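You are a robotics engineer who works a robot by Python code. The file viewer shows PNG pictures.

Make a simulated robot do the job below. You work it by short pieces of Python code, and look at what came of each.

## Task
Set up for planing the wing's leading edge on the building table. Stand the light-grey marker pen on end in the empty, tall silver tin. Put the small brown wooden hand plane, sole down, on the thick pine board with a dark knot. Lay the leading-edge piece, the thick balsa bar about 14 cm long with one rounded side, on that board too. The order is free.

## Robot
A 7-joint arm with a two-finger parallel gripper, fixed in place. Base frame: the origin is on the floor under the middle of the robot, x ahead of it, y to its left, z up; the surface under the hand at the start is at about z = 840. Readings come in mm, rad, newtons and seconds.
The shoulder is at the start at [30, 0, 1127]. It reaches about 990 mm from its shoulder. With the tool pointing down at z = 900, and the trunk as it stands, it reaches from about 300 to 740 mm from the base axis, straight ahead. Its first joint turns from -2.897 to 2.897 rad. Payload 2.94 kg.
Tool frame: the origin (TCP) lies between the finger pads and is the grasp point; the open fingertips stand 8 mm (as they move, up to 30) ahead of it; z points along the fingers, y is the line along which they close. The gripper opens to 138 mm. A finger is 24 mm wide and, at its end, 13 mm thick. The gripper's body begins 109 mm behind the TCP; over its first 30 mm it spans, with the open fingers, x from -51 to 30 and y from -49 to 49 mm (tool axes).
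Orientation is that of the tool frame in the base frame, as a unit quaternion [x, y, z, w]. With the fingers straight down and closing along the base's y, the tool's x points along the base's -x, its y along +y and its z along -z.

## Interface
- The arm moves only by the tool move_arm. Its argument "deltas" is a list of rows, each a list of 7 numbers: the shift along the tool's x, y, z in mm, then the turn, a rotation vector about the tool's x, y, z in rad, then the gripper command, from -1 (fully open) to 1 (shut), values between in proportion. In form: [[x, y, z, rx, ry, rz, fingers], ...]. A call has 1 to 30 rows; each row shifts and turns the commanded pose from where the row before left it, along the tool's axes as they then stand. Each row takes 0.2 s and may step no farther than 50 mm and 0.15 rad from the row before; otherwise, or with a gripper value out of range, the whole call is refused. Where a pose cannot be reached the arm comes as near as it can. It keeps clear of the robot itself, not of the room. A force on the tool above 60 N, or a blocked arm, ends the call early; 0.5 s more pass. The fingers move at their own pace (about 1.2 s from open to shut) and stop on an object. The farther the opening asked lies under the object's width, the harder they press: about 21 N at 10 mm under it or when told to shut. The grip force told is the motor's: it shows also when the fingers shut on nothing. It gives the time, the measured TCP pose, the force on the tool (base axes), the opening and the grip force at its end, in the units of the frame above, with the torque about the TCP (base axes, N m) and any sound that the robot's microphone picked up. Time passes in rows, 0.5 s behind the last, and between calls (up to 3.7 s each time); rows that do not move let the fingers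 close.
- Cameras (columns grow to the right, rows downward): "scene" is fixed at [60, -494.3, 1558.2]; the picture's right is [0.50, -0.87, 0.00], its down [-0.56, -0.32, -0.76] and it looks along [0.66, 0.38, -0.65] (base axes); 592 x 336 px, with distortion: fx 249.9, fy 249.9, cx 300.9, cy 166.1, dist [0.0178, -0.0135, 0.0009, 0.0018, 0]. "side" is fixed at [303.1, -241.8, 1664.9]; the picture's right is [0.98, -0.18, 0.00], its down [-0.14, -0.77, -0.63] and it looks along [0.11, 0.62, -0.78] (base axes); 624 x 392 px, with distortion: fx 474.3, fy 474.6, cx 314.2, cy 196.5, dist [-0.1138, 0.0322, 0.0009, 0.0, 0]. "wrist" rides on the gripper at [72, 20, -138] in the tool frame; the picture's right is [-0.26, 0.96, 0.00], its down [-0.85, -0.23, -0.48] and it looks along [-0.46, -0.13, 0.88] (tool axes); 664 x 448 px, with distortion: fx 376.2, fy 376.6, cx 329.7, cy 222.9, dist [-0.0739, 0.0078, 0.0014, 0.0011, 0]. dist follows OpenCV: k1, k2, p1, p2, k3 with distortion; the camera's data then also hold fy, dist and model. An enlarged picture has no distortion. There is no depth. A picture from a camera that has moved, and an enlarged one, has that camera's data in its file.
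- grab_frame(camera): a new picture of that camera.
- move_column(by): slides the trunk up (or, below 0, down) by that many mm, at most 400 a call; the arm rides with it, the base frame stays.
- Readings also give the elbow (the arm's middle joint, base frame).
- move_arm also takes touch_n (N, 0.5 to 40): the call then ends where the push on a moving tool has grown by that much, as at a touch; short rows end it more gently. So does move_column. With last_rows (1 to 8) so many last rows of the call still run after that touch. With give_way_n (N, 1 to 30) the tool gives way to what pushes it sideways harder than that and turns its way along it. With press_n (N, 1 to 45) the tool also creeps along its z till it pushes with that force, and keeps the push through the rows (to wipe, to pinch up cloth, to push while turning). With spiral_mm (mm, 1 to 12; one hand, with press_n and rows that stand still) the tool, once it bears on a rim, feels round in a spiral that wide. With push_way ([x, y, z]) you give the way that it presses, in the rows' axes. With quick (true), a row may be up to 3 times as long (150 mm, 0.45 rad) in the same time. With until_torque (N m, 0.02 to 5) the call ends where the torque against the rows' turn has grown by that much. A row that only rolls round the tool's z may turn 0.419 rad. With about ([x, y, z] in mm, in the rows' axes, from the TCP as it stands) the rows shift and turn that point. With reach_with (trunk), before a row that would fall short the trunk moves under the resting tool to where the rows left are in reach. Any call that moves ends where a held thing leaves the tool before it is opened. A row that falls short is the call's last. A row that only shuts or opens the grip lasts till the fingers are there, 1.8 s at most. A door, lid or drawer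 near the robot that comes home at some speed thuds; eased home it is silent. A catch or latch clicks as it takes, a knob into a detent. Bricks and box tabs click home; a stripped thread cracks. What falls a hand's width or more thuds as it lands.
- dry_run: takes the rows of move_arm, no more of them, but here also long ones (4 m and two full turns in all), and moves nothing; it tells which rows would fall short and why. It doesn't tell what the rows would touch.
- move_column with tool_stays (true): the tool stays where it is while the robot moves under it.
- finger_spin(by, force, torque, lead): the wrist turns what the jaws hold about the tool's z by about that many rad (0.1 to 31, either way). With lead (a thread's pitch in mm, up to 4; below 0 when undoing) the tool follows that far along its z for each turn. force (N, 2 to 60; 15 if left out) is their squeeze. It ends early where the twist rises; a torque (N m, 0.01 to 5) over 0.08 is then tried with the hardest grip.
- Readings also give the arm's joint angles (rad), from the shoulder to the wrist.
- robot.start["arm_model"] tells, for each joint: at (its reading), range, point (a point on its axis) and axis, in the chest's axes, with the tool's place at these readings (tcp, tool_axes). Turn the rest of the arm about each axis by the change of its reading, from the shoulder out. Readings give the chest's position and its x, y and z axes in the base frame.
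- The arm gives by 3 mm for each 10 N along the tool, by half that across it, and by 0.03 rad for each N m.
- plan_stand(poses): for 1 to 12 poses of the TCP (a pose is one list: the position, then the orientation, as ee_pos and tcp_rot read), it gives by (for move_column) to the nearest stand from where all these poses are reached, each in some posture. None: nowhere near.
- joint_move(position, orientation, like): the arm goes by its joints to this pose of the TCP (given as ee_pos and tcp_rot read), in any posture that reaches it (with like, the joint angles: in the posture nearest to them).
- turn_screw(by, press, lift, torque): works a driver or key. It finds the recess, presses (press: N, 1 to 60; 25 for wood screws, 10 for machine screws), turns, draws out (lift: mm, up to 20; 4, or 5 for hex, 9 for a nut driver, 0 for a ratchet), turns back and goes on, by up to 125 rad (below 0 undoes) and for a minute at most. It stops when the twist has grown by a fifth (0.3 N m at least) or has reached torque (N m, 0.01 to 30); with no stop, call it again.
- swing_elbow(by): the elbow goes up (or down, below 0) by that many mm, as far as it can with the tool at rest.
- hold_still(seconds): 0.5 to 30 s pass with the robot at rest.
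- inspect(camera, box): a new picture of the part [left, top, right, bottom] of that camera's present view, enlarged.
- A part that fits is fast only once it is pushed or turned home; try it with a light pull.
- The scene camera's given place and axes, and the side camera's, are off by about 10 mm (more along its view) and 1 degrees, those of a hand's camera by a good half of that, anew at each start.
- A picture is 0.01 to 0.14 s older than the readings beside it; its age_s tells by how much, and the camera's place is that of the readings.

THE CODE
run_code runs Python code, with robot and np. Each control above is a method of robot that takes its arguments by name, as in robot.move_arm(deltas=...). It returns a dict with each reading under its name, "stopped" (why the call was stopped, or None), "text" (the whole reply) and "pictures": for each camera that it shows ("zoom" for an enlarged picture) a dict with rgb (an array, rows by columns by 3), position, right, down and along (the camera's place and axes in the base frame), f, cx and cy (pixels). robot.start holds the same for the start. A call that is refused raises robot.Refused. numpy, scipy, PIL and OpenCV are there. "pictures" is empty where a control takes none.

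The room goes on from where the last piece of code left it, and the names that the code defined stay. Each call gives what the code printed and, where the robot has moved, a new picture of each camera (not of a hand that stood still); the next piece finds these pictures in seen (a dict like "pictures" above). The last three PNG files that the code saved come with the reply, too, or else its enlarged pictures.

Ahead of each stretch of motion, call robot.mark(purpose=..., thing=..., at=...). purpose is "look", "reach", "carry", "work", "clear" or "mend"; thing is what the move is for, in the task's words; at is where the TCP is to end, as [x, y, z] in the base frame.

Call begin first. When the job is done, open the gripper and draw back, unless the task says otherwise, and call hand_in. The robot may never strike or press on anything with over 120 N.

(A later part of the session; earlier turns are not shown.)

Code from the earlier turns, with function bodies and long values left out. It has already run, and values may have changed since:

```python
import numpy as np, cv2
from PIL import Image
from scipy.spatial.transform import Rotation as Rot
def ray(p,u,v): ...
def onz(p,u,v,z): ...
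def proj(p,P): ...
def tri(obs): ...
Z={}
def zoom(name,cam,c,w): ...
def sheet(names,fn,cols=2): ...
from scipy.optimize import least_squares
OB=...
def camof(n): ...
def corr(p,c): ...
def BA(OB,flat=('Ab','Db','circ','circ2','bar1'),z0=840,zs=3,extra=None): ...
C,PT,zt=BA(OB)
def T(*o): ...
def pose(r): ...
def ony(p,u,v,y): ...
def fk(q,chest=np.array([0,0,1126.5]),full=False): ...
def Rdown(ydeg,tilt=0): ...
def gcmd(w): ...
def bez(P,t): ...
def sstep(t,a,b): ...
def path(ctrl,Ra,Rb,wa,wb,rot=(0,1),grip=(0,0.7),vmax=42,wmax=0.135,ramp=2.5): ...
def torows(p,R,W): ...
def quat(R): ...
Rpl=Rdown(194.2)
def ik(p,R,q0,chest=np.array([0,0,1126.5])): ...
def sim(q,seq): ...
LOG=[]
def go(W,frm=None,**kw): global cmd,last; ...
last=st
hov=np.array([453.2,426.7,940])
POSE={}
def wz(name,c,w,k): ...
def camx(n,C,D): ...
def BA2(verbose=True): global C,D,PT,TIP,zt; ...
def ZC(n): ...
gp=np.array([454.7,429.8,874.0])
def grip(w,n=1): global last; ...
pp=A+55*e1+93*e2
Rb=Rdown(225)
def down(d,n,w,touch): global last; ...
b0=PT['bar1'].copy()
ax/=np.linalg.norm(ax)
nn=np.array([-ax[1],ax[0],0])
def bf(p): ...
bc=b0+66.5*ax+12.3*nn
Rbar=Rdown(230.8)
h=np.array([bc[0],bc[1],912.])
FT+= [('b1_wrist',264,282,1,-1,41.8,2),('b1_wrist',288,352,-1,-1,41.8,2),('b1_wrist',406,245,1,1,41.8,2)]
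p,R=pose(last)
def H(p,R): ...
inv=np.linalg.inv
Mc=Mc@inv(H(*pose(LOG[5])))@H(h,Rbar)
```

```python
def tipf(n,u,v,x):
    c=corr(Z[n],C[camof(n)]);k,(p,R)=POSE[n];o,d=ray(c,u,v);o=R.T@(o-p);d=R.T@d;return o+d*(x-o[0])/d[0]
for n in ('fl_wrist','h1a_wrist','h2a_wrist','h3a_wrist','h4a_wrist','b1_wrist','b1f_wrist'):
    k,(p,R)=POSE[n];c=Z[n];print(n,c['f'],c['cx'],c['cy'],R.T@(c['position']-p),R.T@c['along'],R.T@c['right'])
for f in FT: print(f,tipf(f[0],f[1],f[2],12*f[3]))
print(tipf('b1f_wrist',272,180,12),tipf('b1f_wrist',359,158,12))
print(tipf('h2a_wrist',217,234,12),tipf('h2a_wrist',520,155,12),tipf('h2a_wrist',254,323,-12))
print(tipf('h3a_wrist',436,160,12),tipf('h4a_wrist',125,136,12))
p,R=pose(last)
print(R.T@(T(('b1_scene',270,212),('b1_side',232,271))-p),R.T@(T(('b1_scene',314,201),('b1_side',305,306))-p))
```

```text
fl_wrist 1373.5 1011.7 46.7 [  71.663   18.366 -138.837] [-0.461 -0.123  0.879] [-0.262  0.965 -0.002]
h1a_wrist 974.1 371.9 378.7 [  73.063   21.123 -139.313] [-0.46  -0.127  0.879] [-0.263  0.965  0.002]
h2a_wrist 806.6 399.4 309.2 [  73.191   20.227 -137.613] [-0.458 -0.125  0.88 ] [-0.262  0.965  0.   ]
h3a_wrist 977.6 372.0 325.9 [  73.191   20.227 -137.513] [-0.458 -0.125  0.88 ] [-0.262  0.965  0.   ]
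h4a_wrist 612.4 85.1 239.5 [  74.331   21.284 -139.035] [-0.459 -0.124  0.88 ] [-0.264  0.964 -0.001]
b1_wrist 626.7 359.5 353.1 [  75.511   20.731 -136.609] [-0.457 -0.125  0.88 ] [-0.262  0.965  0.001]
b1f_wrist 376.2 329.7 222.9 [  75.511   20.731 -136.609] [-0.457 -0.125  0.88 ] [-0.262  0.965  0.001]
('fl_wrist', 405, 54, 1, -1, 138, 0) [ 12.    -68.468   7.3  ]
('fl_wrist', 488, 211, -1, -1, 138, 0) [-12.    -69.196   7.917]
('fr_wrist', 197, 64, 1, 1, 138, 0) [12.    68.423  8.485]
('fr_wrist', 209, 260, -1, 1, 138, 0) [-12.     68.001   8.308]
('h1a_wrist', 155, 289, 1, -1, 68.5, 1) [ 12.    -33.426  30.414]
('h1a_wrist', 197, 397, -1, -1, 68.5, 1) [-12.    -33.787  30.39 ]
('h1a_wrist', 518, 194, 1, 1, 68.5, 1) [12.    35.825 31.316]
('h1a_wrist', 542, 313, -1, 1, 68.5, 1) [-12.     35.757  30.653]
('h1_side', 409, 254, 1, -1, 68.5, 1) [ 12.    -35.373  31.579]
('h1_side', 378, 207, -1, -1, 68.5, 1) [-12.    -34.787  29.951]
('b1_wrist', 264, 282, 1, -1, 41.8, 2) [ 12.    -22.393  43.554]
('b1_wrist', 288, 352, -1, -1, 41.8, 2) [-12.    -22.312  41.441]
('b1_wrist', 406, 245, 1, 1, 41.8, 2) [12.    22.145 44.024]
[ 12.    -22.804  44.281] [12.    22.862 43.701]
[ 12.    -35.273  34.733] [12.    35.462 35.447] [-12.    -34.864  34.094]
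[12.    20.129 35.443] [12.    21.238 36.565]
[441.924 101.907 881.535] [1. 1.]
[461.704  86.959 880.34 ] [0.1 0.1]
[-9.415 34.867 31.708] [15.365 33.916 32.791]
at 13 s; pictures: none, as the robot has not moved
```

```python
al=np.array([-0.459,-0.125,0.880]);al/=np.linalg.norm(al);ri=np.array([al[1],-al[0],0]);ri/=np.linalg.norm(ri);Mn=np.array([ri,np.cross(al,ri),al]).T
def ctool(c):
    M=np.array([c['right'],c['down'],c['along']]).T;R=Rot.from_matrix(M@Mn.T).as_matrix();return c['position']-R@np.array([72,19.7,-138]),R
READ=dict(POSE)
for n in POSE:
    if camof(n)=='wrist':
        POSE[n]=(POSE[n][0],ctool(Z[n]))
for a,b in (('h1_side','h1a_wrist'),('h2_side','h2a_wrist'),('b1_side','b1_wrist'),('b1_scene','b1_wrist')): POSE[a]=POSE[b]
for n in ('fl_wrist','h1a_wrist','h2a_wrist','h4a_wrist','b1_wrist'): print(n,POSE[n][1][0]-READ[n][1][0],Rot.from_matrix(POSE[n][1][1]@READ[n][1][1].T).as_rotvec())
BA2()
p,R=POSE['b1_wrist'][1];p=p+D[4][:3];R=Rot.from_rotvec(D[4][3:]).as_matrix()@R
for k in ('bar1','bar2','bar3','bar4','bar5','shv'): print(k,R.T@(PT[k]-p))
print(p,R)
```

```text
fl_wrist [ 0.599 -0.986  0.926] [ 0.002 -0.002  0.001]
h1a_wrist [-0.866 -1.124  1.453] [ 0.002 -0.002 -0.001]
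h2a_wrist [-0.214 -1.379 -0.443] [-0.001 -0.     0.   ]
h4a_wrist [ 0.477 -2.84   1.02 ] [-0.001  0.001 -0.001]
b1_wrist [ 2.268 -3.103 -1.503] [-0.    -0.002  0.   ]
cost 37.72453085236786 zt 838.8207892684065 hw 12.007633248344138
{'side': array([-3.46 ,  0.763,  3.031,  0.006, -0.006, -0.004]), 'wrist': array([ 2.2  ,  1.042, -0.663, -0.002,  0.01 ,  0.   ]), 'scene': array([ 1.342, -1.569,  2.132, -0.018,  0.011,  0.006])}
[[-0.202 -0.153  0.105  0.     0.    -0.001]
 [ 0.486  0.317 -0.329  0.    -0.001  0.002]
 [-0.056 -0.439  0.364 -0.    -0.    -0.   ]
 [ 0.185  0.056 -0.229  0.     0.    -0.001]
 [-0.404  0.217  0.113  0.     0.001  0.002]]
[[ 7.99   0.229]
 [27.979  0.161]
 [29.301  0.184]]
A [435.492 334.068 856.952] [[-0.7, -1.5], [0.3, 0.7], [-0.9, 0.9], [0.1, -1.3]]
B [526.928 425.797 856.269] [[-1.7, -0.4], [1.2, 1.5], [0.5, 1.1], [0.9, 0.4], [0.4, -0.7], [-0.8, -0.4]]
C [669.058 285.221 855.916] [[0.2, 0.2], [0.1, 0.1], [-0.5, 0.1]]
D [577.522 193.196 855.704] [[1.3, 0.2], [0.6, 0.8], [-0.3, 0.3], [1.5, 0.8]]
Ab [436.265 334.779 838.898] [[-0.4, -0.7], [0.2, 0.2], [0.8, 1.1]]
Db [577.621 193.216 838.854] [[0.2, 0.8], [0.5, 0.3], [-0.0, 0.1], [0.2, 0.6]]
pentip [294.742 343.589 844.32 ] [[1.4, 0.3], [-1.1, -0.8], [-0.3, -0.8], [-0.9, 1.3]]
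penend [345.878 224.328 844.216] [[-0.5, 0.8], [0.4, 0.4], [-0.5, -0.5]]
st1 [423.27  388.892 839.681] [[0.1, -0.9], [1.2, -1.5], [0.3, -2.2], [0.1, -0.4], [-0.3, -1.5]]
st2 [538.366 164.986 838.815] [[0.2, -0.5], [-0.3, -0.1], [0.6, 0.9], [-0.1, 0.2]]
st3 [445.374 271.271 839.72 ] [[-0.5, 0.3], [-0.9, 0.5], [-0.1, -0.3], [-0.5, 0.3]]
st4 [429.469 246.669 839.394] [[-1.1, -0.2], [-1.1, 0.4], [-0.2, -0.6], [-0.6, -0.2]]
circ [340.307 301.793 838.593] [[0.2, -0.4], [0.6, 0.5], [0.2, 1.5], [1.0, 0.3]]
circ2 [562.725 107.678 838.938] [[0.5, 0.6], [0.2, -0.4], [0.7, -0.3], [0.0, 0.7]]
bar1 [416.158 154.428 838.802] [[-0.3, -0.4], [-0.1, 0.0], [0.7, 0.1]]
bar2 [520.895  68.64  859.207] [[-0.9, 0.0], [-1.1, -0.9], [-0.7, -0.9], [-1.4, -0.7]]
pin [436.642 426.107 856.668] [[0.4, -0.5], [0.7, -0.3], [-0.1, -0.0], [-0.7, -1.4], [0.7, 0.4]]
tinc [608.142  95.821 913.569] [[-0.2, 0.0], [0.1, 0.1], [0.4, -0.1]]
p1 [453.11  393.545 862.582] [[1.7, 0.1], [-2.2, -0.3], [-1.1, 1.9], [1.3, 0.1]]
p2 [474.243 398.971 861.82 ] [[0.1, 2.1], [-0.3, 1.3], [0.9, 0.8], [-0.1, 0.5]]
p3 [437.816 467.248 861.595] [[1.3, 0.4], [0.2, -0.1], [-0.3, 0.0], [1.0, 0.1]]
p4 [452.877 470.775 861.607] [[-0.6, 1.4], [0.2, 0.4], [0.9, 0.0], [-0.9, 0.5]]
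p5 [439.906 415.664 862.756] [[-0.4, -1.1], [-0.8, -0.7], [-1.0, -0.4], [0.2, 0.3]]
p6 [475.644 424.685 862.268] [[-0.8, -0.6], [-0.0, -0.3], [0.5, 0.1], [-1.0, -0.4]]
s5 [247.686 474.875 839.242] [[0.7, -0.2], [0.2, -0.6], [0.9, -0.7]]
s6 [253.699 490.078 839.524] [[0.1, 0.1], [-0.1, -0.4], [-1.0, -1.2]]
s7 [257.242 415.771 843.458] [[-0.1, -0.1], [-0.0, -0.1]]
bar3 [416.54  154.723 859.439] [[0.1, 0.3], [0.1, -0.2], [-0.4, -0.7], [0.1, -0.1]]
bar4 [431.267 172.823 843.097] [[0.3, 0.9], [0.5, 0.1], [0.2, 1.0]]
bar5 [535.909  87.433 843.567] [[-0.3, -0.9], [-0.1, -0.5], [0.2, -0.9]]
shv [510.17  128.812 840.02 ] [[1.0, 0.1], [0.6, 0.3], [0.2, 0.5], [1.1, 0.7]]
ft fl_wrist [-1.578 -1.067]
ft fl_wrist [ 1.207 -1.398]
ft fr_wrist [-1.277  2.5  ]
ft fr_wrist [ 2.058 -0.159]
ft h1a_wrist [-1.65  -1.099]
ft h1a_wrist [ 0.534 -0.326]
ft h1a_wrist [ 0.522 -0.059]
ft h1a_wrist [0.52  0.103]
ft h1_side [-2.703 -1.604]
ft h1_side [-1.621  0.809]
ft b1_wrist [-0.617 -0.387]
ft b1_wrist [1.285 0.491]
ft b1_wrist [ 0.354 -0.211]
bar1 [-65.776   9.117  73.084]
bar2 [69.538  9.639 52.214]
bar3 [-65.737   8.756  52.445]
bar4 [-65.686 -14.664  68.664]
bar5 [ 69.373 -14.495  67.727]
shv [ 23.301 -30.357  71.351]
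[473.364 120.114 911.609] [[ 0.776 -0.631 -0.006]
 [-0.631 -0.776 -0.002]
 [-0.003  0.005 -1.   ]]
at 13 s; pictures: none, as the robot has not moved
```

```python
def true_pose(fresh=True):
    c=robot.grab_frame(camera='wrist')['pictures']['wrist'] if fresh else seen['wrist'];return ctool(c)
def mv(rows,**kw):
    global last
    r=robot.move_arm(deltas=[[float(v) for v in a] for a in rows],**kw);last=r;LOG.append(r);print(r['text']);return r
g=gcmd(42)
r=mv([[0.4,-0.8,5,0,0,0,g],[0.7,-1.5,11,0,0,0,g],[0.4,-0.8,12,0,0,0,g],[0,0,7,0,0,0,g],[0,0,3.5,0,0,0,g]])
print(true_pose())
r=mv([[0,0,1.2,0,0,0,g]]*8,touch_n=2.5)
print(true_pose())
wz('b2_wrist',(315,185),200,5)
zoom('b2_scene','scene',(212,188),98);zoom('b2_side','side',(374,310),104)
```

```text
time: 14.4
ee_pos: [475.9, 124.0, 873.5]
tcp_rot: [0.942, -0.336, -0.002, 0.002]
contact_force: [0.5, 0.5, 0.6]
moment: [0.02, -0.01, 0.02]
width: 41.8
gripper_force: 0.1
joint angles: [-0.03, 0.607, 0.298, 1.918, -0.278, 0.66, -1.958]
elbow: [263.5, 21.2, 1402.4]
joints allow a turn about the tool's z of: [6.109, -1.745]
trunk travel left (down, up): [-347.0, 107.0]
chest position: [-0.0, -0.2, 1125.3]
chest axes: [[1.0, 0.0, -0.0001], [0.0, 1.0, 0.0], [0.0001, 0.0, 1.0]]
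(array([475.817, 122.133, 874.509]), array([[ 0.774, -0.633, -0.004],
       [-0.633, -0.774, -0.001],
       [-0.002,  0.004, -1.   ]]))
time: 16.1
ee_pos: [474.5, 122.2, 870.7]
tcp_rot: [0.942, -0.336, -0.002, 0.002]
contact_force: [-0.1, -0.1, 0.4]
moment: [0.02, 0.01, -0.01]
width: 41.8
gripper_force: 0.1
joint angles: [-0.031, 0.614, 0.295, 1.922, -0.281, 0.649, -1.955]
elbow: [264.3, 16.7, 1402.6]
joints allow a turn about the tool's z of: [6.109, -1.745]
trunk travel left (down, up): [-347.0, 107.0]
chest position: [-0.1, -0.2, 1125.3]
chest axes: [[1.0, 0.0, 0.0], [0.0, 1.0, 0.0], [0.0, 0.0, 1.0]]
stopped in row 6: the force on the tool changed by as much as was asked; the commanded pose now lies on the row's line, as far along as the tool got
(array([475.742, 122.389, 870.533]), array([[ 0.776, -0.631, -0.005],
       [-0.631, -0.776,  0.   ],
       [-0.004,  0.003, -1.   ]]))
at 16 s; pictures: scene, wrist, side, 065_zoom.png, 066_zoom.png, 067_zoom.png
```

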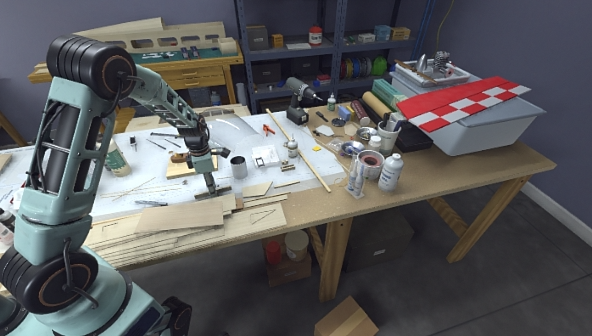

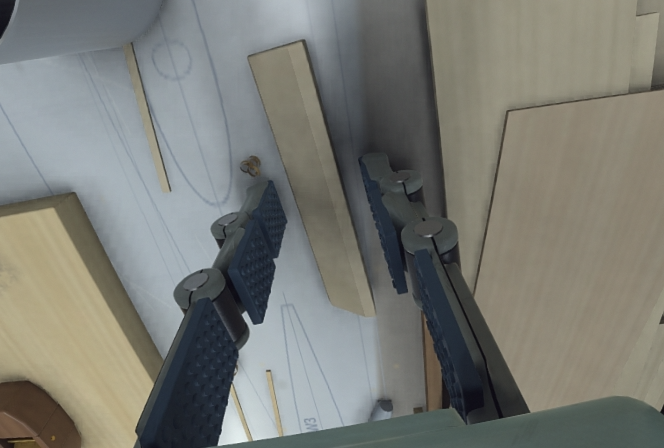

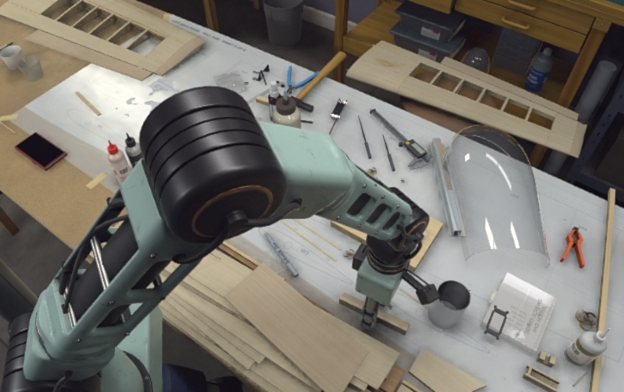

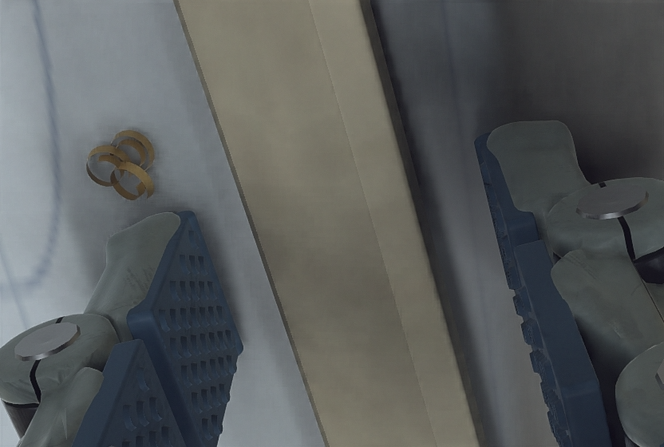

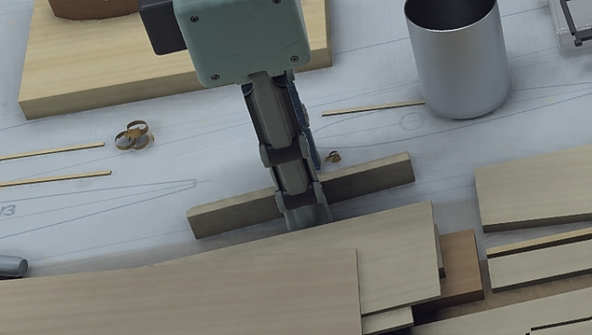

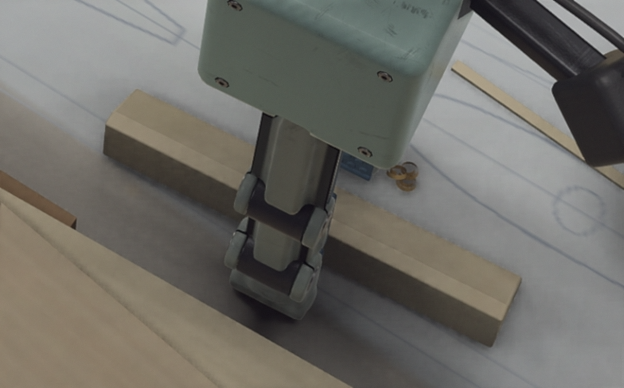

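```python
grip(18.5)
print(true_pose())
wz('b3_wrist',(315,185),200,5)
zoom('b3_scene','scene',(212,188),98);zoom('b3_side','side',(374,310),104)
```

```text
time: 16.9
ee_pos: [473.9, 124.0, 869.9]
tcp_rot: [0.942, -0.336, -0.002, 0.002]
contact_force: [0.3, 0.0, -0.3]
mean force: [0.35, 0.17, 0.13]
moment: [0.0, -0.02, 0.0]
width: 25.3
gripper_force: 12.0
joint angles: [-0.035, 0.614, 0.295, 1.922, -0.281, 0.649, -1.951]
elbow: [264.0, 19.6, 1399.7]
joints allow a turn about the tool's z of: [6.109, -1.745]
trunk travel left (down, up): [-347.0, 107.0]
chest position: [-0.1, -0.2, 1125.3]
chest axes: [[1.0, 0.0, 0.0], [0.0, 1.0, 0.0], [0.0, 0.0, 1.0]]
(array([474.123, 122.663, 870.984]), array([[ 0.775, -0.632, -0.006],
       [-0.632, -0.775, -0.001],
       [-0.004,  0.004, -1.   ]]))
at 17 s; pictures: scene, wrist, side, 071_zoom.png, 072_zoom.png, 073_zoom.png
```

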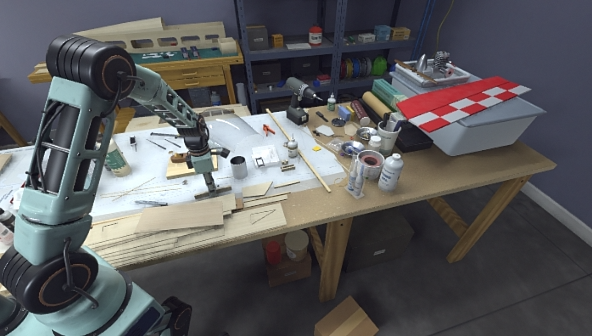

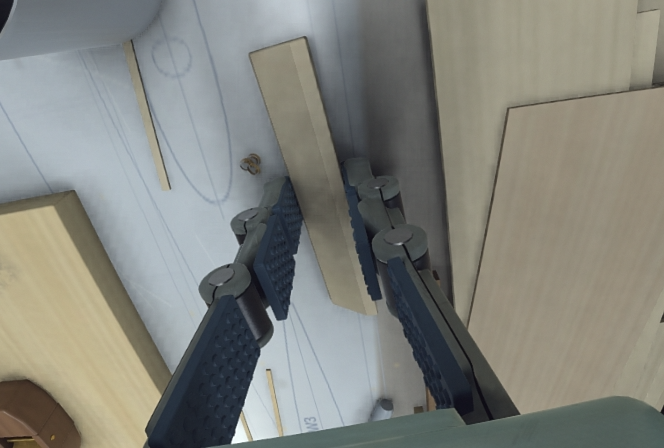

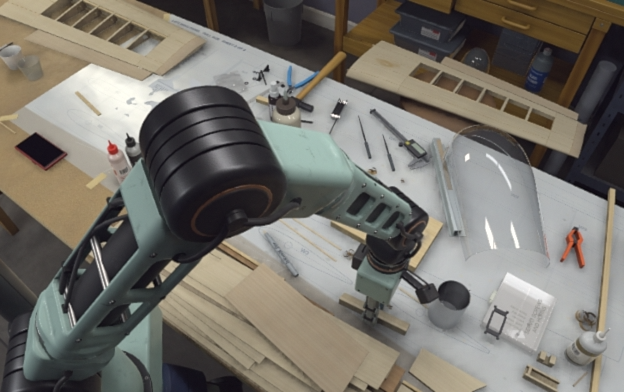

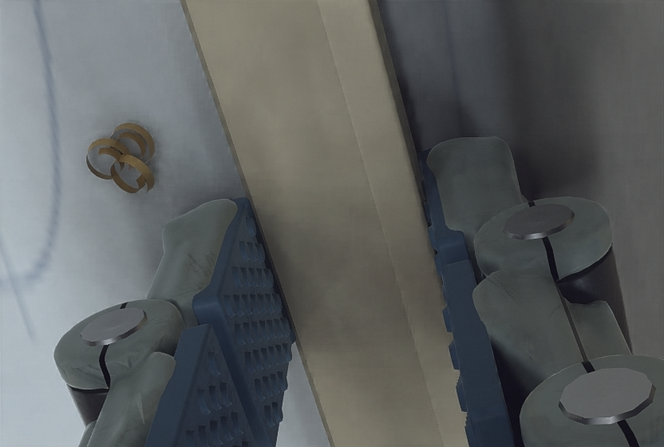

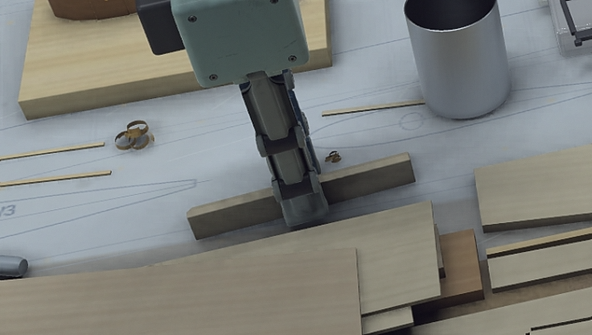

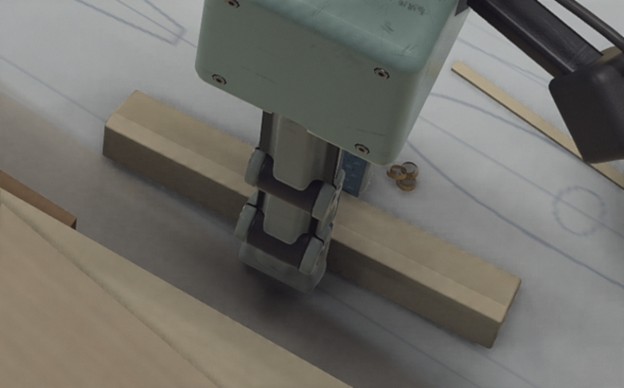

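```python
def avgpose():
    a,Ra=pose(last);b,Rb_=true_pose();return (a+b)/2,Rot.from_matrix([Ra,Rb_]).mean().as_matrix()
A=PT['A'].copy();e1=PT['D']-A;e1[2]=0;e1/=np.linalg.norm(e1);e2=np.array([-e1[1],e1[0],0])
pb=A+104*e1+34*e2;pb[2]=889
robot.mark(purpose='carry',thing='leading-edge piece, the thick balsa bar',at=pb.tolist())
p,R=avgpose();Rb2=Rot.from_rotvec([0,0,np.radians(-5.5)]).as_matrix()@R
W=path([p,p+[0,0,55],p+[0,0,65],pb+[0,0,45],pb+[0,0,35],pb+[0,0,7]],R,Rb2,18.5,18.5,rot=(0.2,0.85),vmax=30,ramp=3)
print(np.array([w[0] for w in W]))
r=go(W,frm=(p,R))
wz('b4_wrist',(315,185),200,5)
zoom('b4_scene','scene',(192,164),98)
```

```text
[[474.016 123.343 875.604]
 [474.29  124.092 889.953]
 [477.747 133.52  910.723]
 [486.249 156.709 922.569]
 [495.63  182.294 927.103]
 [505.134 208.218 928.427]
 [514.644 234.156 927.436]
 [524.058 259.832 923.512]
 [531.405 279.871 914.102]
 [533.242 284.881 901.161]
 [533.275 284.97  896.   ]]
time: 18.8
ee_pos: [519.4, 241.9, 923.2]
tcp_rot: [0.929, -0.37, 0.0, 0.005]
contact_force: [0.1, 0.8, -0.2]
moment: [-0.04, 0.01, -0.03]
width: 18.7
gripper_force: 0.2
joint angles: [-0.241, 0.7, 0.321, 1.562, -0.264, 0.929, -1.731]
elbow: [276.4, 72.6, 1381.1]
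joints allow a turn about the tool's z of: [5.585, -1.745]
trunk travel left (down, up): [-347.0, 107.0]
chest position: [-0.1, 0.0, 1125.3]
chest axes: [[1.0, -0.0001, 0.0], [0.0001, 1.0, -0.0003], [0.0, 0.0003, 1.0]]
stopped in row 8: the held thing left the tool; the commanded pose is now the measured one
stopped stopped in row 8: the held thing left the tool; the commanded pose is now the measured one | err [-13.875 -43.07   27.2  ] [-0.008 -0.002  0.023]
at 19 s; pictures: scene, wrist, side, 077_zoom.png, 078_zoom.png
```

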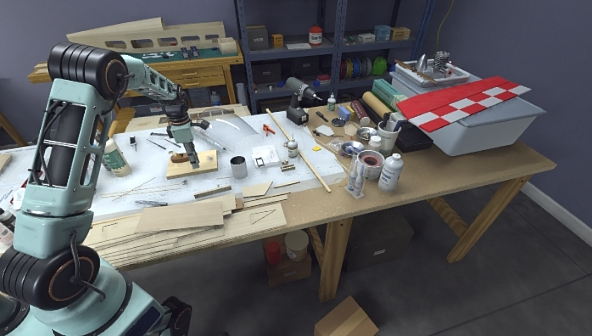

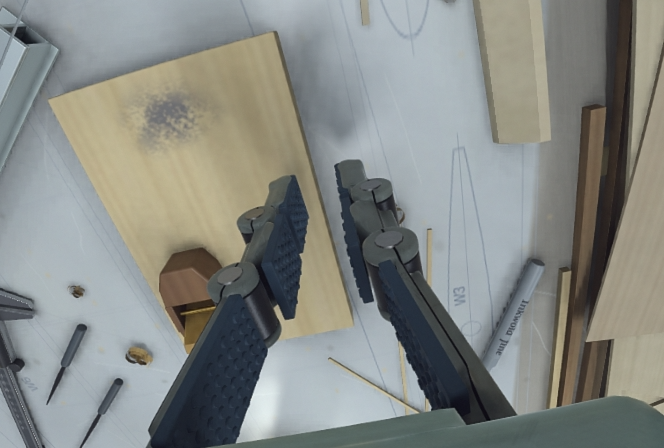

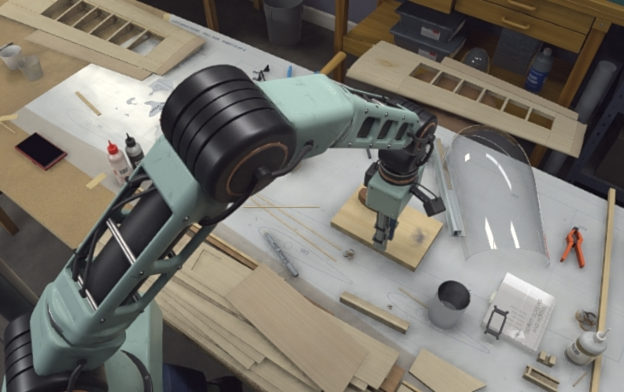

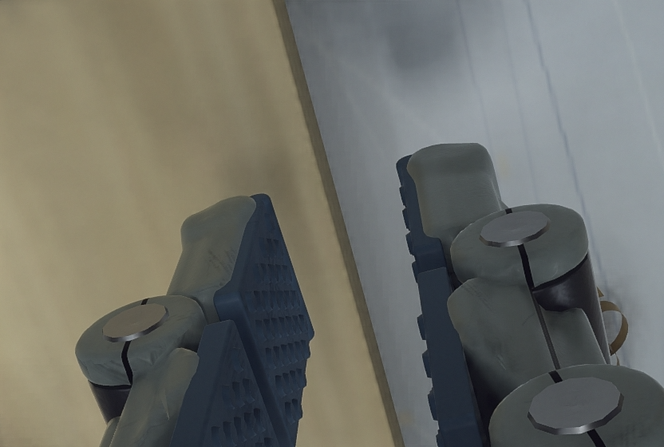

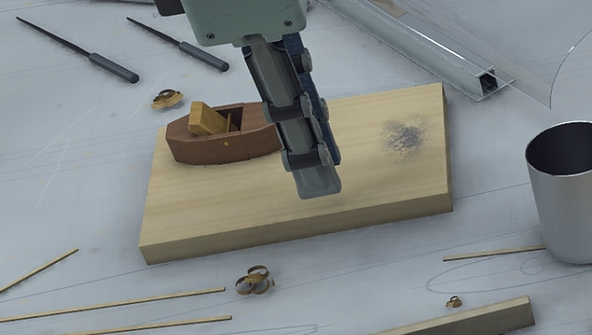

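```python
Z['b4f_wrist']=seen['wrist']
s1=T(('b1_side',375,121),('b1_scene',273,21));s2=T(('b2_side',365,152),('b2_scene',295,59));s3=T(('b3_side',362,149),('b3_scene',293,57))
t1=T(('b1_side',224,49),('b1_scene',190,39));t2=T(('b2_side',222,82),('b2_scene',216,79));t3=T(('b3_side',219,79),('b3_scene',213,77))
print(s2-s1,s3-s1,t2-t1,t3-t1)
zoom('h6_scene','scene',(183,158),98)
a=Z['h5_scene']['rgb'][120:220,200:360];b=Z['h6_scene']['rgb'][120:220,200:360]
Image.fromarray(np.hstack([cv2.resize(i,None,fx=4,fy=4,interpolation=cv2.INTER_CUBIC) for i in (a,b)])).save('a.png')
zoom('bar2_side','side',(374,313),104);zoom('bar2_scene','scene',(214,192),98)
sheet(['bar_side','bar2_side','bar_scene','bar2_scene'],'b.png')
a=Z['b1_wrist']['rgb'][15:75,225:335];b=Z['b1_wrist']['rgb'][385:445,330:440]
Image.fromarray(np.hstack([cv2.resize(i,None,fx=6,fy=6,interpolation=cv2.INTER_CUBIC) for i in (a,b)])).save('c.png')
```

```text
[ 459.807   68.378 1035.09 ] [0.4 0.4]
[462.923  69.5   991.393] [0.2 0.2]
[461.841  69.302 993.822] [0.2 0.2]
[ 426.895   94.753 1035.964] [0.5 0.5]
[430.663  97.171 989.78 ] [0.3 0.3]
[429.463  97.015 992.35 ] [0.4 0.4]
[  3.116   1.122 -43.696] [  2.034   0.924 -41.268] [  3.768   2.419 -46.185] [  2.568   2.262 -43.614]
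at 19 s; pictures: a.png, b.png, c.png
```

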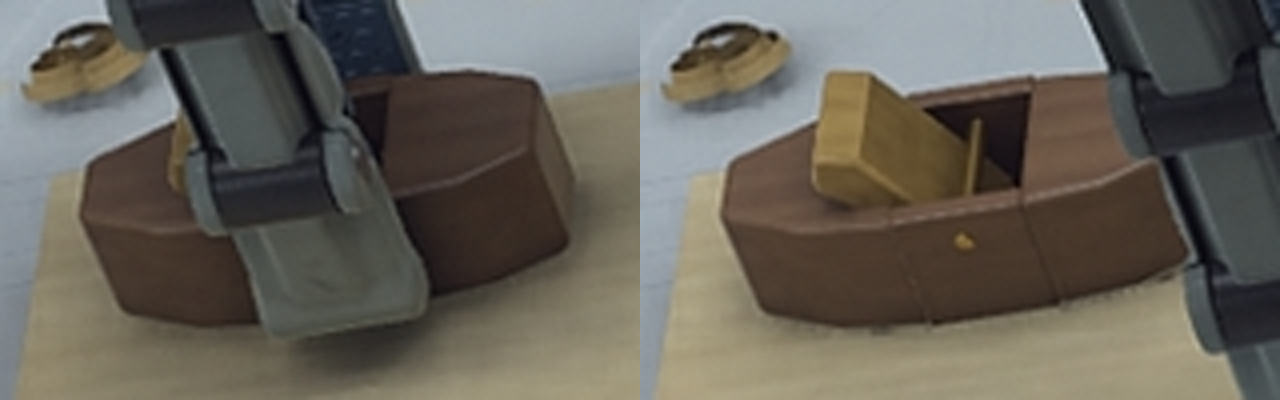

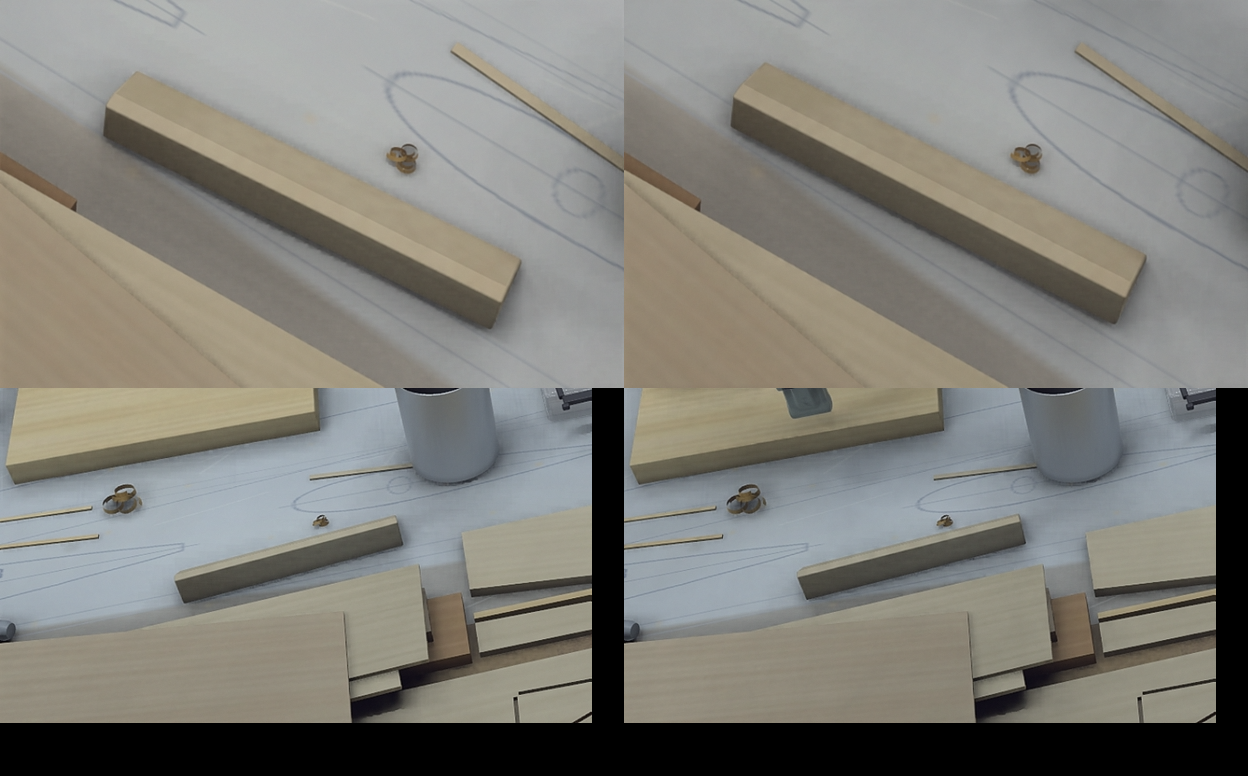

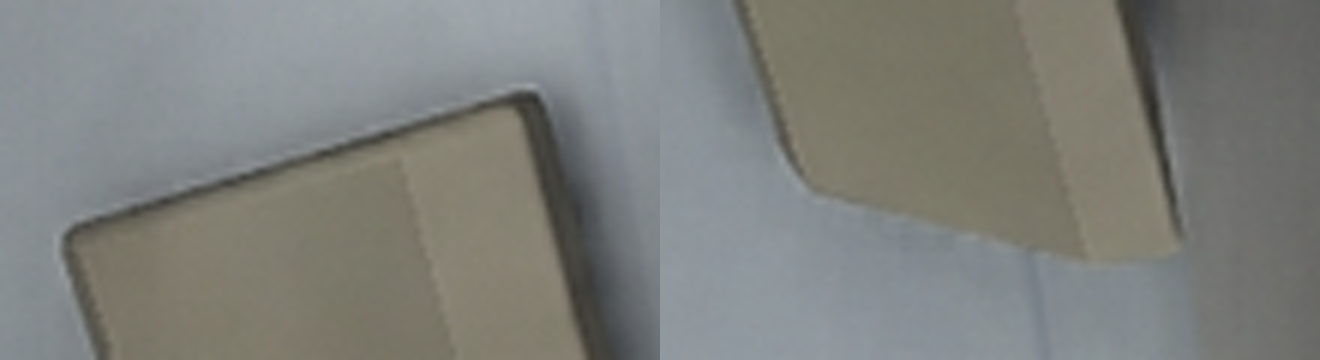

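```python
c=ZC('b1_wrist');b0=PT['bar1'];ax=PT['bar2']-PT['bar3'];ax[2]=0;ax/=np.linalg.norm(ax);nn=np.array([-ax[1],ax[0],0])
for u,v,h_ in ((236.3,52.2,0),(312,30,0),(401.3,427.9,20.5),(415,427,20.5),(355,416,4.5)): print(bf(onz(c,u,v,zt+h_)))
print('new')
n1=T(('bar2_side',107,126),('bar2_scene',183,211));n2=T(('bar2_side',501,298),('bar2_scene',397,133));n3=T(('bar2_side',110,95),('bar2_scene',175,189));n4=T(('bar2_side',491,323),('bar2_scene',402,155))
for q in (n1,n2,n3,n4): print(bf(q))
for u,v,h_ in ((107,126,0),(491,323,0),(110,95,20.4),(501,298,20.4),(141,63,4.5),(522,256,4.5)): print(bf(onz(ZC('bar2_side'),u,v,zt+h_)))
for u,v,h_ in ((104,136,0),(491,328,0),(107,105,20.4),(501,303,20.4),(137,71,4.5),(521,260,4.5)): print('old',bf(onz(ZC('bar_side'),u,v,zt+h_)))
print('pad base',tipf('fl_wrist',273,219,12),tipf('fl_wrist',383,377,-12),tipf('fr_wrist',340,172,12),tipf('fr_wrist',341,387,-12))
def Rend(th,yaw=140.0): return Rdown(yaw)@Rot.from_rotvec([np.radians(th),0,0]).as_matrix()
print(Rend(5)@np.array([0,69,8]),Rend(5)@np.array([0,-69,8]))
```

```text
[135.512  25.379   0.   ]
[135.465   1.395   0.   ]
[ 1.051  5.879 20.5  ]
[ 0.111  0.863 20.5  ]
[ 0.123 23.803  4.5  ]
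new
[417.735 157.259 839.551] [0.1 0.1]
[521.541  69.628 860.046] [0.2 0.2]
[418.54  158.279 858.567] [0.3 0.3]
[521.827  70.573 838.843] [0.1 0.1]
[-0.584  3.188  0.731]
[135.256   1.644  21.225]
[-0.613  4.487 19.746]
[134.875   2.555   0.022]
[-0.66  3.52  0.  ]
[134.734   2.576   0.   ]
[-0.829  4.208 20.4  ]
[135.001   2.051  20.4  ]
[-0.459 27.15   4.5  ]
[134.957  25.74    4.5  ]
old [ 0.129 -0.126  0.   ]
old [135.356   1.067   0.   ]
old [-0.042  0.599 20.4  ]
old [135.613   0.56   20.4  ]
old [-0.279 23.891  4.5  ]
old [135.186  24.341   4.5  ]
pad base [ 12.    -69.094 -26.447] [-12.    -70.912 -23.07 ] [ 12.     70.325 -24.584] [-12.     70.668 -22.597]
[-52.122  43.735 -13.983] [ 53.19  -44.632  -1.956]
at 19 s; pictures: none, as the robot has not moved
```

```python
ZT=840.3
bo=b0-0.6*ax+3.6*nn;bo[2]=ZT;yaw=139.6;bx=-np.array([np.cos(np.radians(yaw)),np.sin(np.radians(yaw)),0]);bn=np.array([-bx[1],bx[0],0])
Qt=np.array([0,69,8.])
def endpose(s,n,z,th):
    R=Rend(th,yaw);return bo+s*bx+n*bn+[0,0,z]-R@Qt,R
ph,Rh=endpose(-5,11,30,5)
def tipz(w): return np.interp(w,[0,25,42,68.5,100,120,138],[29.5,29.8,29.4,28,22.5,16,8])
def handpts(p,R,w):
    t=tipz(w);P=[]
    for s in (-1,1):
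        for x in (-12,12):
            P+=[[x,s*w/2,t],[x,s*(w/2+13),t],[x*1.3,s*(w/2+28),t-28],[x*1.3,s*(w/2+32),t-70]]
        P+=[[30,s*49,-109],[-30,s*49,-109],[-51,s*21,-118],[-51,s*21,-160],[35,s*50,-175],[-35,s*50,-175]]
    P+=[[x,y,z] for x in (55,105) for y in (0,45) for z in (-125,-170)]
    P+=[[50*np.cos(a),50*np.sin(a),z] for a in np.arange(0,6.28,0.5) for z in (-200,-240,-280,-320)]
    return p+np.array(P)@R.T
def cyl(P,c,r,top):
    dr=np.linalg.norm(P[:,:2]-c,axis=1)-r;dz=P[:,2]-top
    return np.where((dr>0)&(dz>0),np.hypot(dr,dz),np.maximum(dr,dz)).min()
p,R=avgpose()
W=path([p,p+[-15,-30,35],ph+[-5,15,100],ph+[0,0,70],ph],R,Rh,18.7,138,rot=(0,0.75),grip=(0.1,0.75))
cl=[(cyl(handpts(*w),[608,96],30,915),cyl(handpts(*w),[540,360],40,893),handpts(*w)[:,2].min()) for w in W];print(np.round(cl))
print(robot.dry_run(deltas=torows(p,R,W))['text'])
assert min(c_[0] for c_ in cl)>15
robot.mark(purpose='mend',thing='leading-edge piece, the thick balsa bar',at=endpose(0,11,3.5,0)[0].tolist())
r=go(W,frm=(p,R))
wz('e1_wrist',(332,200),420,5)
zoom('e1_scene','scene',(214,188),98);zoom('e1_side','side',(374,305),120)
```

```text
[[119.  57. 899.]
 [119.  71. 907.]
 [114.  83. 915.]
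 [104.  93. 920.]
 [ 95. 104. 924.]
 [ 85. 116. 927.]
 [ 76. 128. 929.]
 [ 68. 142. 931.]
 [ 61. 154. 932.]
 [ 56. 165. 932.]
 [ 54. 167. 932.]
 [ 48. 168. 931.]
 [ 44. 166. 928.]
 [ 36. 169. 902.]
 [ 27. 167. 878.]
 [ 26. 167. 869.]]
every row is in reach
time: 22.4
ee_pos: [472.7, 127.9, 884.3]
tcp_rot: [-0.419, 0.907, -0.041, 0.019]
contact_force: [-0.6, 0.1, -0.8]
moment: [0.0, 0.0, 0.01]
width: 138.3
gripper_force: 0.1
joint angles: [-0.36, 0.539, -0.04, 1.974, -0.103, 0.583, -0.456]
elbow: [230.2, 76.5, 1415.7]
joints allow a turn about the tool's z of: [4.363, -3.316]
trunk travel left (down, up): [-347.0, 107.0]
chest position: [-0.2, -0.2, 1125.3]
chest axes: [[1.0, 0.0, 0.0001], [0.0, 1.0, 0.0], [-0.0001, 0.0, 1.0]]
stopped None | err [-0.422  2.793  0.017] [-0.002 -0.002 -0.   ]
at 22 s; pictures: scene, wrist, side, 086_zoom.png, 087_zoom.png, 088_zoom.png
```

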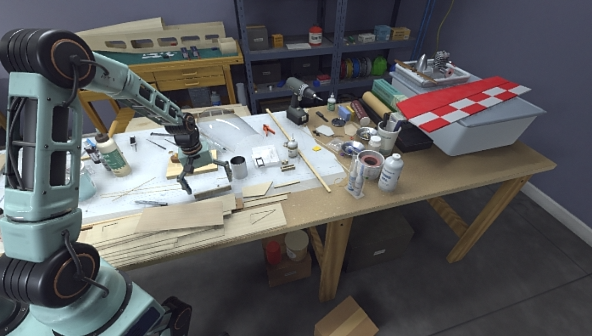

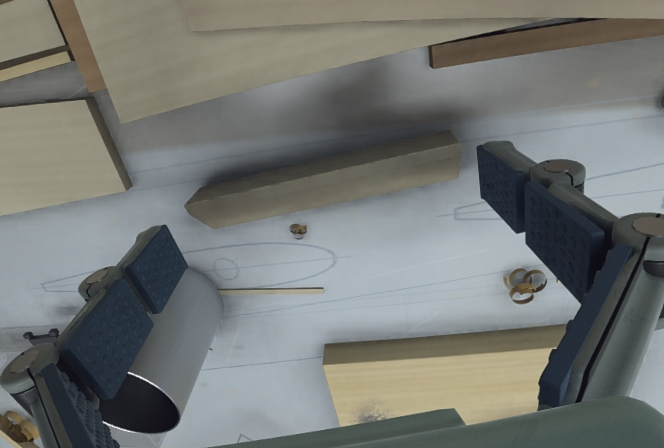

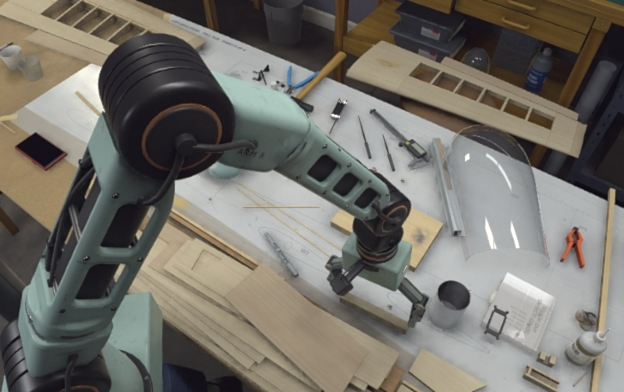

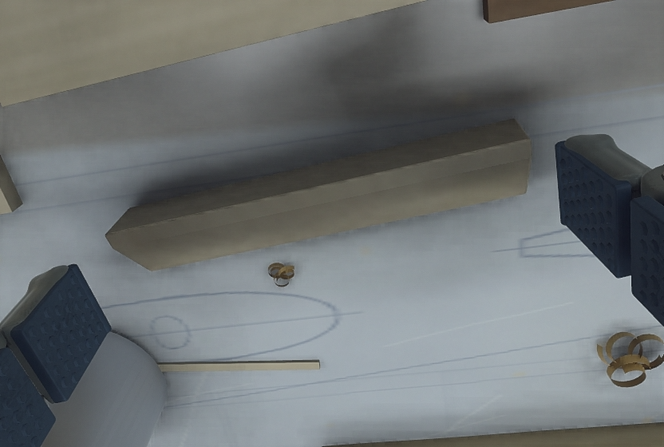

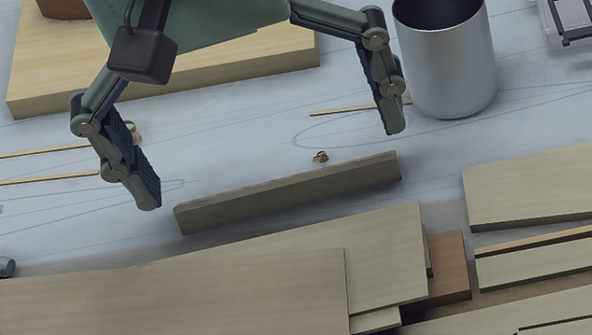

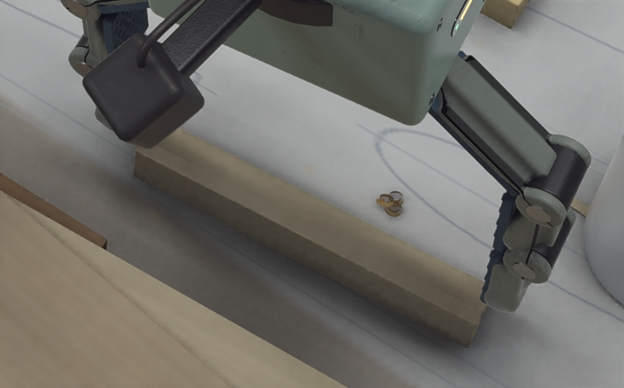

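```python
Z['e1f_wrist']=seen['wrist']
def wcam(n,p,R):
    q=dict(Z[n]);q['position']=p+R@np.array([72,19.7,-138]);q['right'],q['down'],q['along']=(R@Mn).T;return corr(q,C['wrist'])
def fitpose(wobs,fobs,p,R):
    def mk(x): return p+x[:3],Rot.from_rotvec(x[3:]).as_matrix()@R
    def f(x):
        a,B=mk(x);r=list(x/np.array([3,3,3,.004,.004,.004]))
        for n,u,v,P in wobs: r+=list((proj(wcam(n,a,B),P)-[u,v])/1.5)
        for n,u,v,Pt in fobs: r+=list((proj(ZC(n),a+B@np.array(Pt))-[u,v])/1.5)
        return np.array(r)
    s=least_squares(f,np.zeros(6),x_scale='jac');print('d',s.x,'res',np.round(s.fun[6:]*1.5,1));return mk(s.x)
bo2=bo.copy();bo2[2]=zt
def BP(s,n,z): return bo2+s*bx+n*bn+[0,0,z]
wobs=[('e1_wrist',516,118,BP(0,0,0)),('e1_wrist',532,138,BP(0,0,20.5)),('e1_wrist',131,208,BP(135.5,0,0)),('e1_wrist',105,236,BP(135.5,0,20.5)),
('e1_wrist',281,273,PT['shv']),('e1_wrist',319,365,PT['st2']),('e1_wrist',170,332,PT['circ2']),('e1f_wrist',325,344,PT['Db'])]
fobs=[('e1_scene',160,206,[12,69,8]),('e1_scene',389,136,[12,-69,8])]
p,R=avgpose()
pf,Rf=fitpose(wobs,fobs,p,R)
def bq(P): return np.array([(P-bo2)@bx,(P-bo2)@bn,P[2]-zt])
for t in ([12,69,8],[-12,69,8],[12,-69,8],[-12,-69,8]): print(t,bq(pf+Rf@np.array(t)))
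c=wcam('e1_wrist',pf,Rf)
for u,v,h_ in ((516,118,0),(532,138,20.5),(131,208,0),(105,236,20.5),(527,192,4.5),(153,270,4.5)): print(bq(onz(c,u,v,zt+h_)))
wz('e1r_wrist',(470,160),110,5);wz('e1l_wrist',(190,220),110,5)
```

```text
d [ 0.422 -2.689 -0.805  0.002 -0.    -0.001] res [-0.2  0.6 -1.3  1.1 -2.4 -0.4 -0.1 -2.4  1.3  0.7  1.3 -0.4  0.7  1.5  1.   0.7  2.8 -1.1 -2.1 -0.9]
[12, 69, 8] [-3.851 -1.184 30.839]
[-12, 69, 8] [-3.853 22.815 30.905]
[12, -69, 8] [133.596  -1.208  43.184]
[-12, -69, 8] [133.594  22.792  43.25 ]
[-0.087 -0.175  0.   ]
[-0.369 -0.227 20.5  ]
[134.693   0.343   0.   ]
[135.863   0.82   20.5  ]
[-0.224 23.548  4.5  ]
[134.799  24.099   4.5  ]
at 22 s; pictures: 091_zoom.png, 092_zoom.png
```

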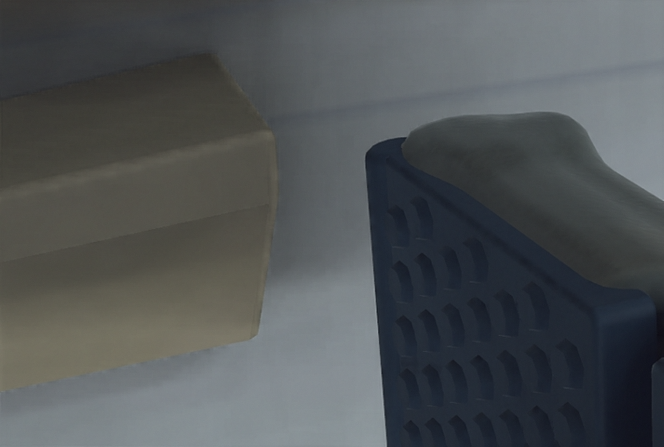

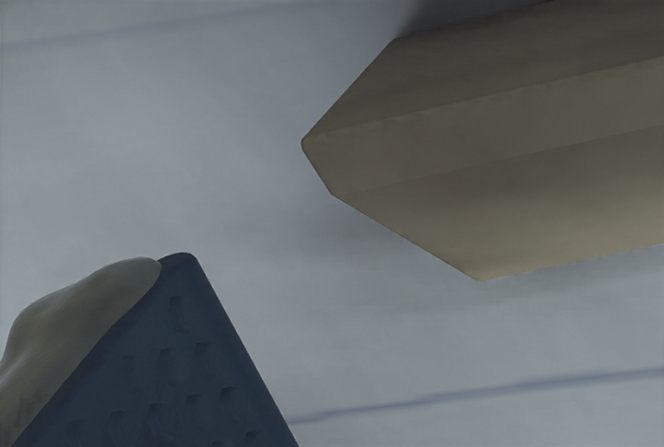

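```python
wp=[(-4.2,25,5.1),(-4.2,17,5.1),(-3,13,5.1),(-1,12.5,5.1),(0.7,12.5,5.1),(0.7,12,4),(0.5,11,2.5),(0.2,9,1),(0,6.5,0),(-0.2,4.7,0)]
W=[endpose(s,10.8,z+zt-ZT,th)+(138,) for s,z,th in wp]
r=go(W,frm=(pf,Rf),touch_n=2.5)
wz('e2_wrist',(332,200),420,5)
zoom('e2_scene','scene',(214,188),98);zoom('e2_side','side',(374,310),120)
```

```text
time: 24.9
ee_pos: [476.2, 122.1, 852.3]
tcp_rot: [-0.42, 0.908, 0.001, -0.001]
contact_force: [-0.6, 0.4, 0.8]
moment: [-0.05, -0.01, 0.0]
width: 138.3
gripper_force: 0.0
joint angles: [-0.239, 0.635, 0.035, 1.916, -0.037, 0.593, -0.567]
elbow: [261.1, 60.0, 1394.3]
joints allow a turn about the tool's z of: [4.538, -3.316]
trunk travel left (down, up): [-347.0, 107.0]
chest position: [-0.1, -0.2, 1125.3]
chest axes: [[1.0, 0.0, 0.0], [0.0, 1.0, 0.0], [0.0, 0.0, 1.0]]
stopped None | err [-1.179  0.879  0.779] [0.001 0.003 0.001]
at 25 s; pictures: scene, wrist, side, 094_zoom.png, 095_zoom.png, 096_zoom.png
```

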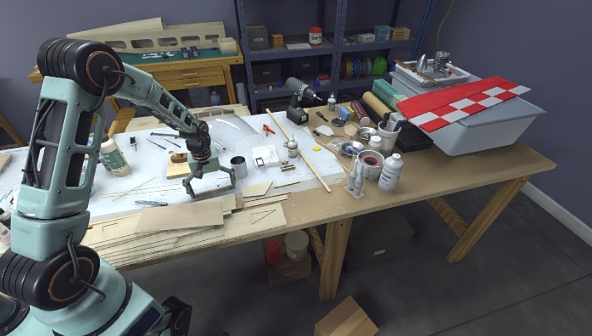

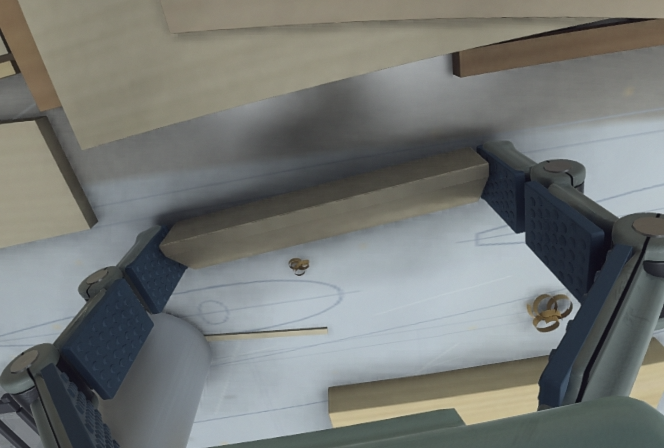

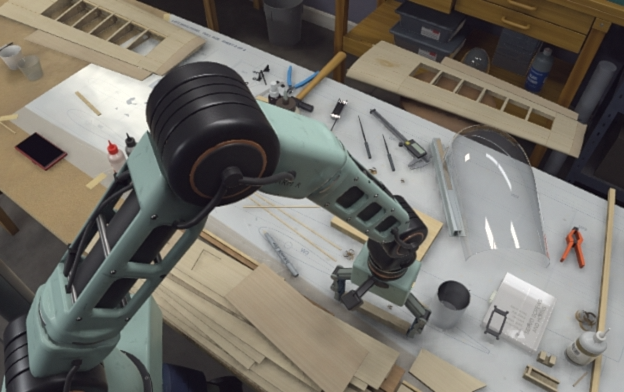

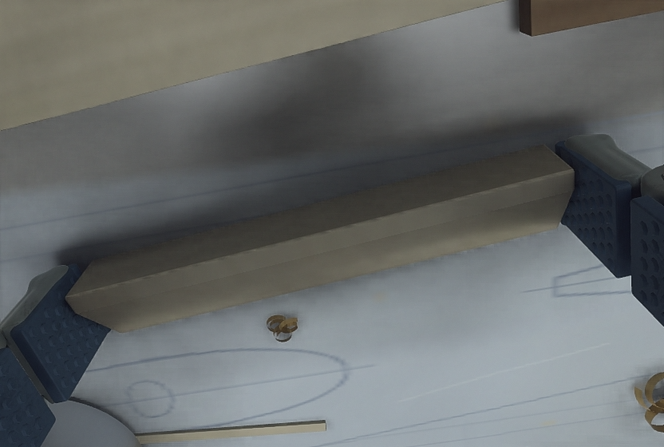

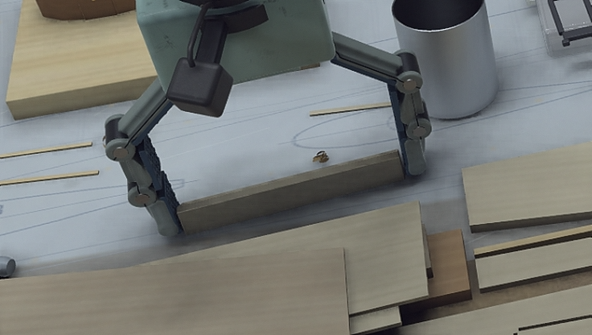

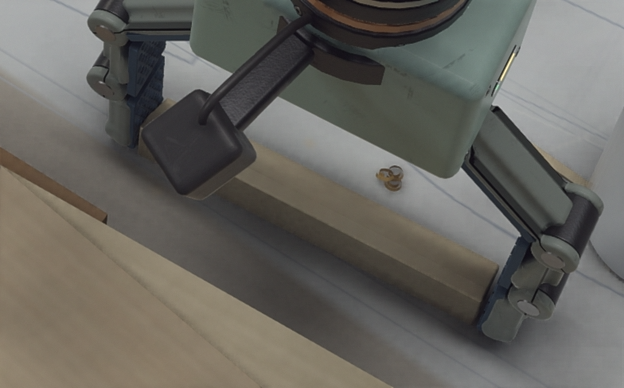

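```python
grip(129)
print(true_pose())
wz('e3_wrist',(332,200),420,5)
```

```text
time: 25.5
ee_pos: [476.1, 122.1, 852.6]
tcp_rot: [-0.42, 0.908, 0.001, -0.001]
contact_force: [0.4, -0.1, 0.6]
mean force: [0.07, 0.17, 0.27]
moment: [-0.03, 0.0, -0.03]
width: 135.7
gripper_force: 13.4
joint angles: [-0.239, 0.634, 0.035, 1.916, -0.037, 0.593, -0.567]
elbow: [261.1, 60.0, 1394.3]
joints allow a turn about the tool's z of: [4.538, -3.316]
trunk travel left (down, up): [-347.0, 107.0]
chest position: [-0.1, -0.2, 1125.3]
chest axes: [[1.0, 0.0, 0.0], [0.0, 1.0, 0.0], [0.0, 0.0, 1.0]]
(array([475.689, 121.257, 852.13 ]), array([[-0.647, -0.762, -0.002],
       [-0.762,  0.647, -0.   ],
       [ 0.002,  0.002, -1.   ]]))
at 26 s; pictures: scene, wrist, side, 100_zoom.png
```

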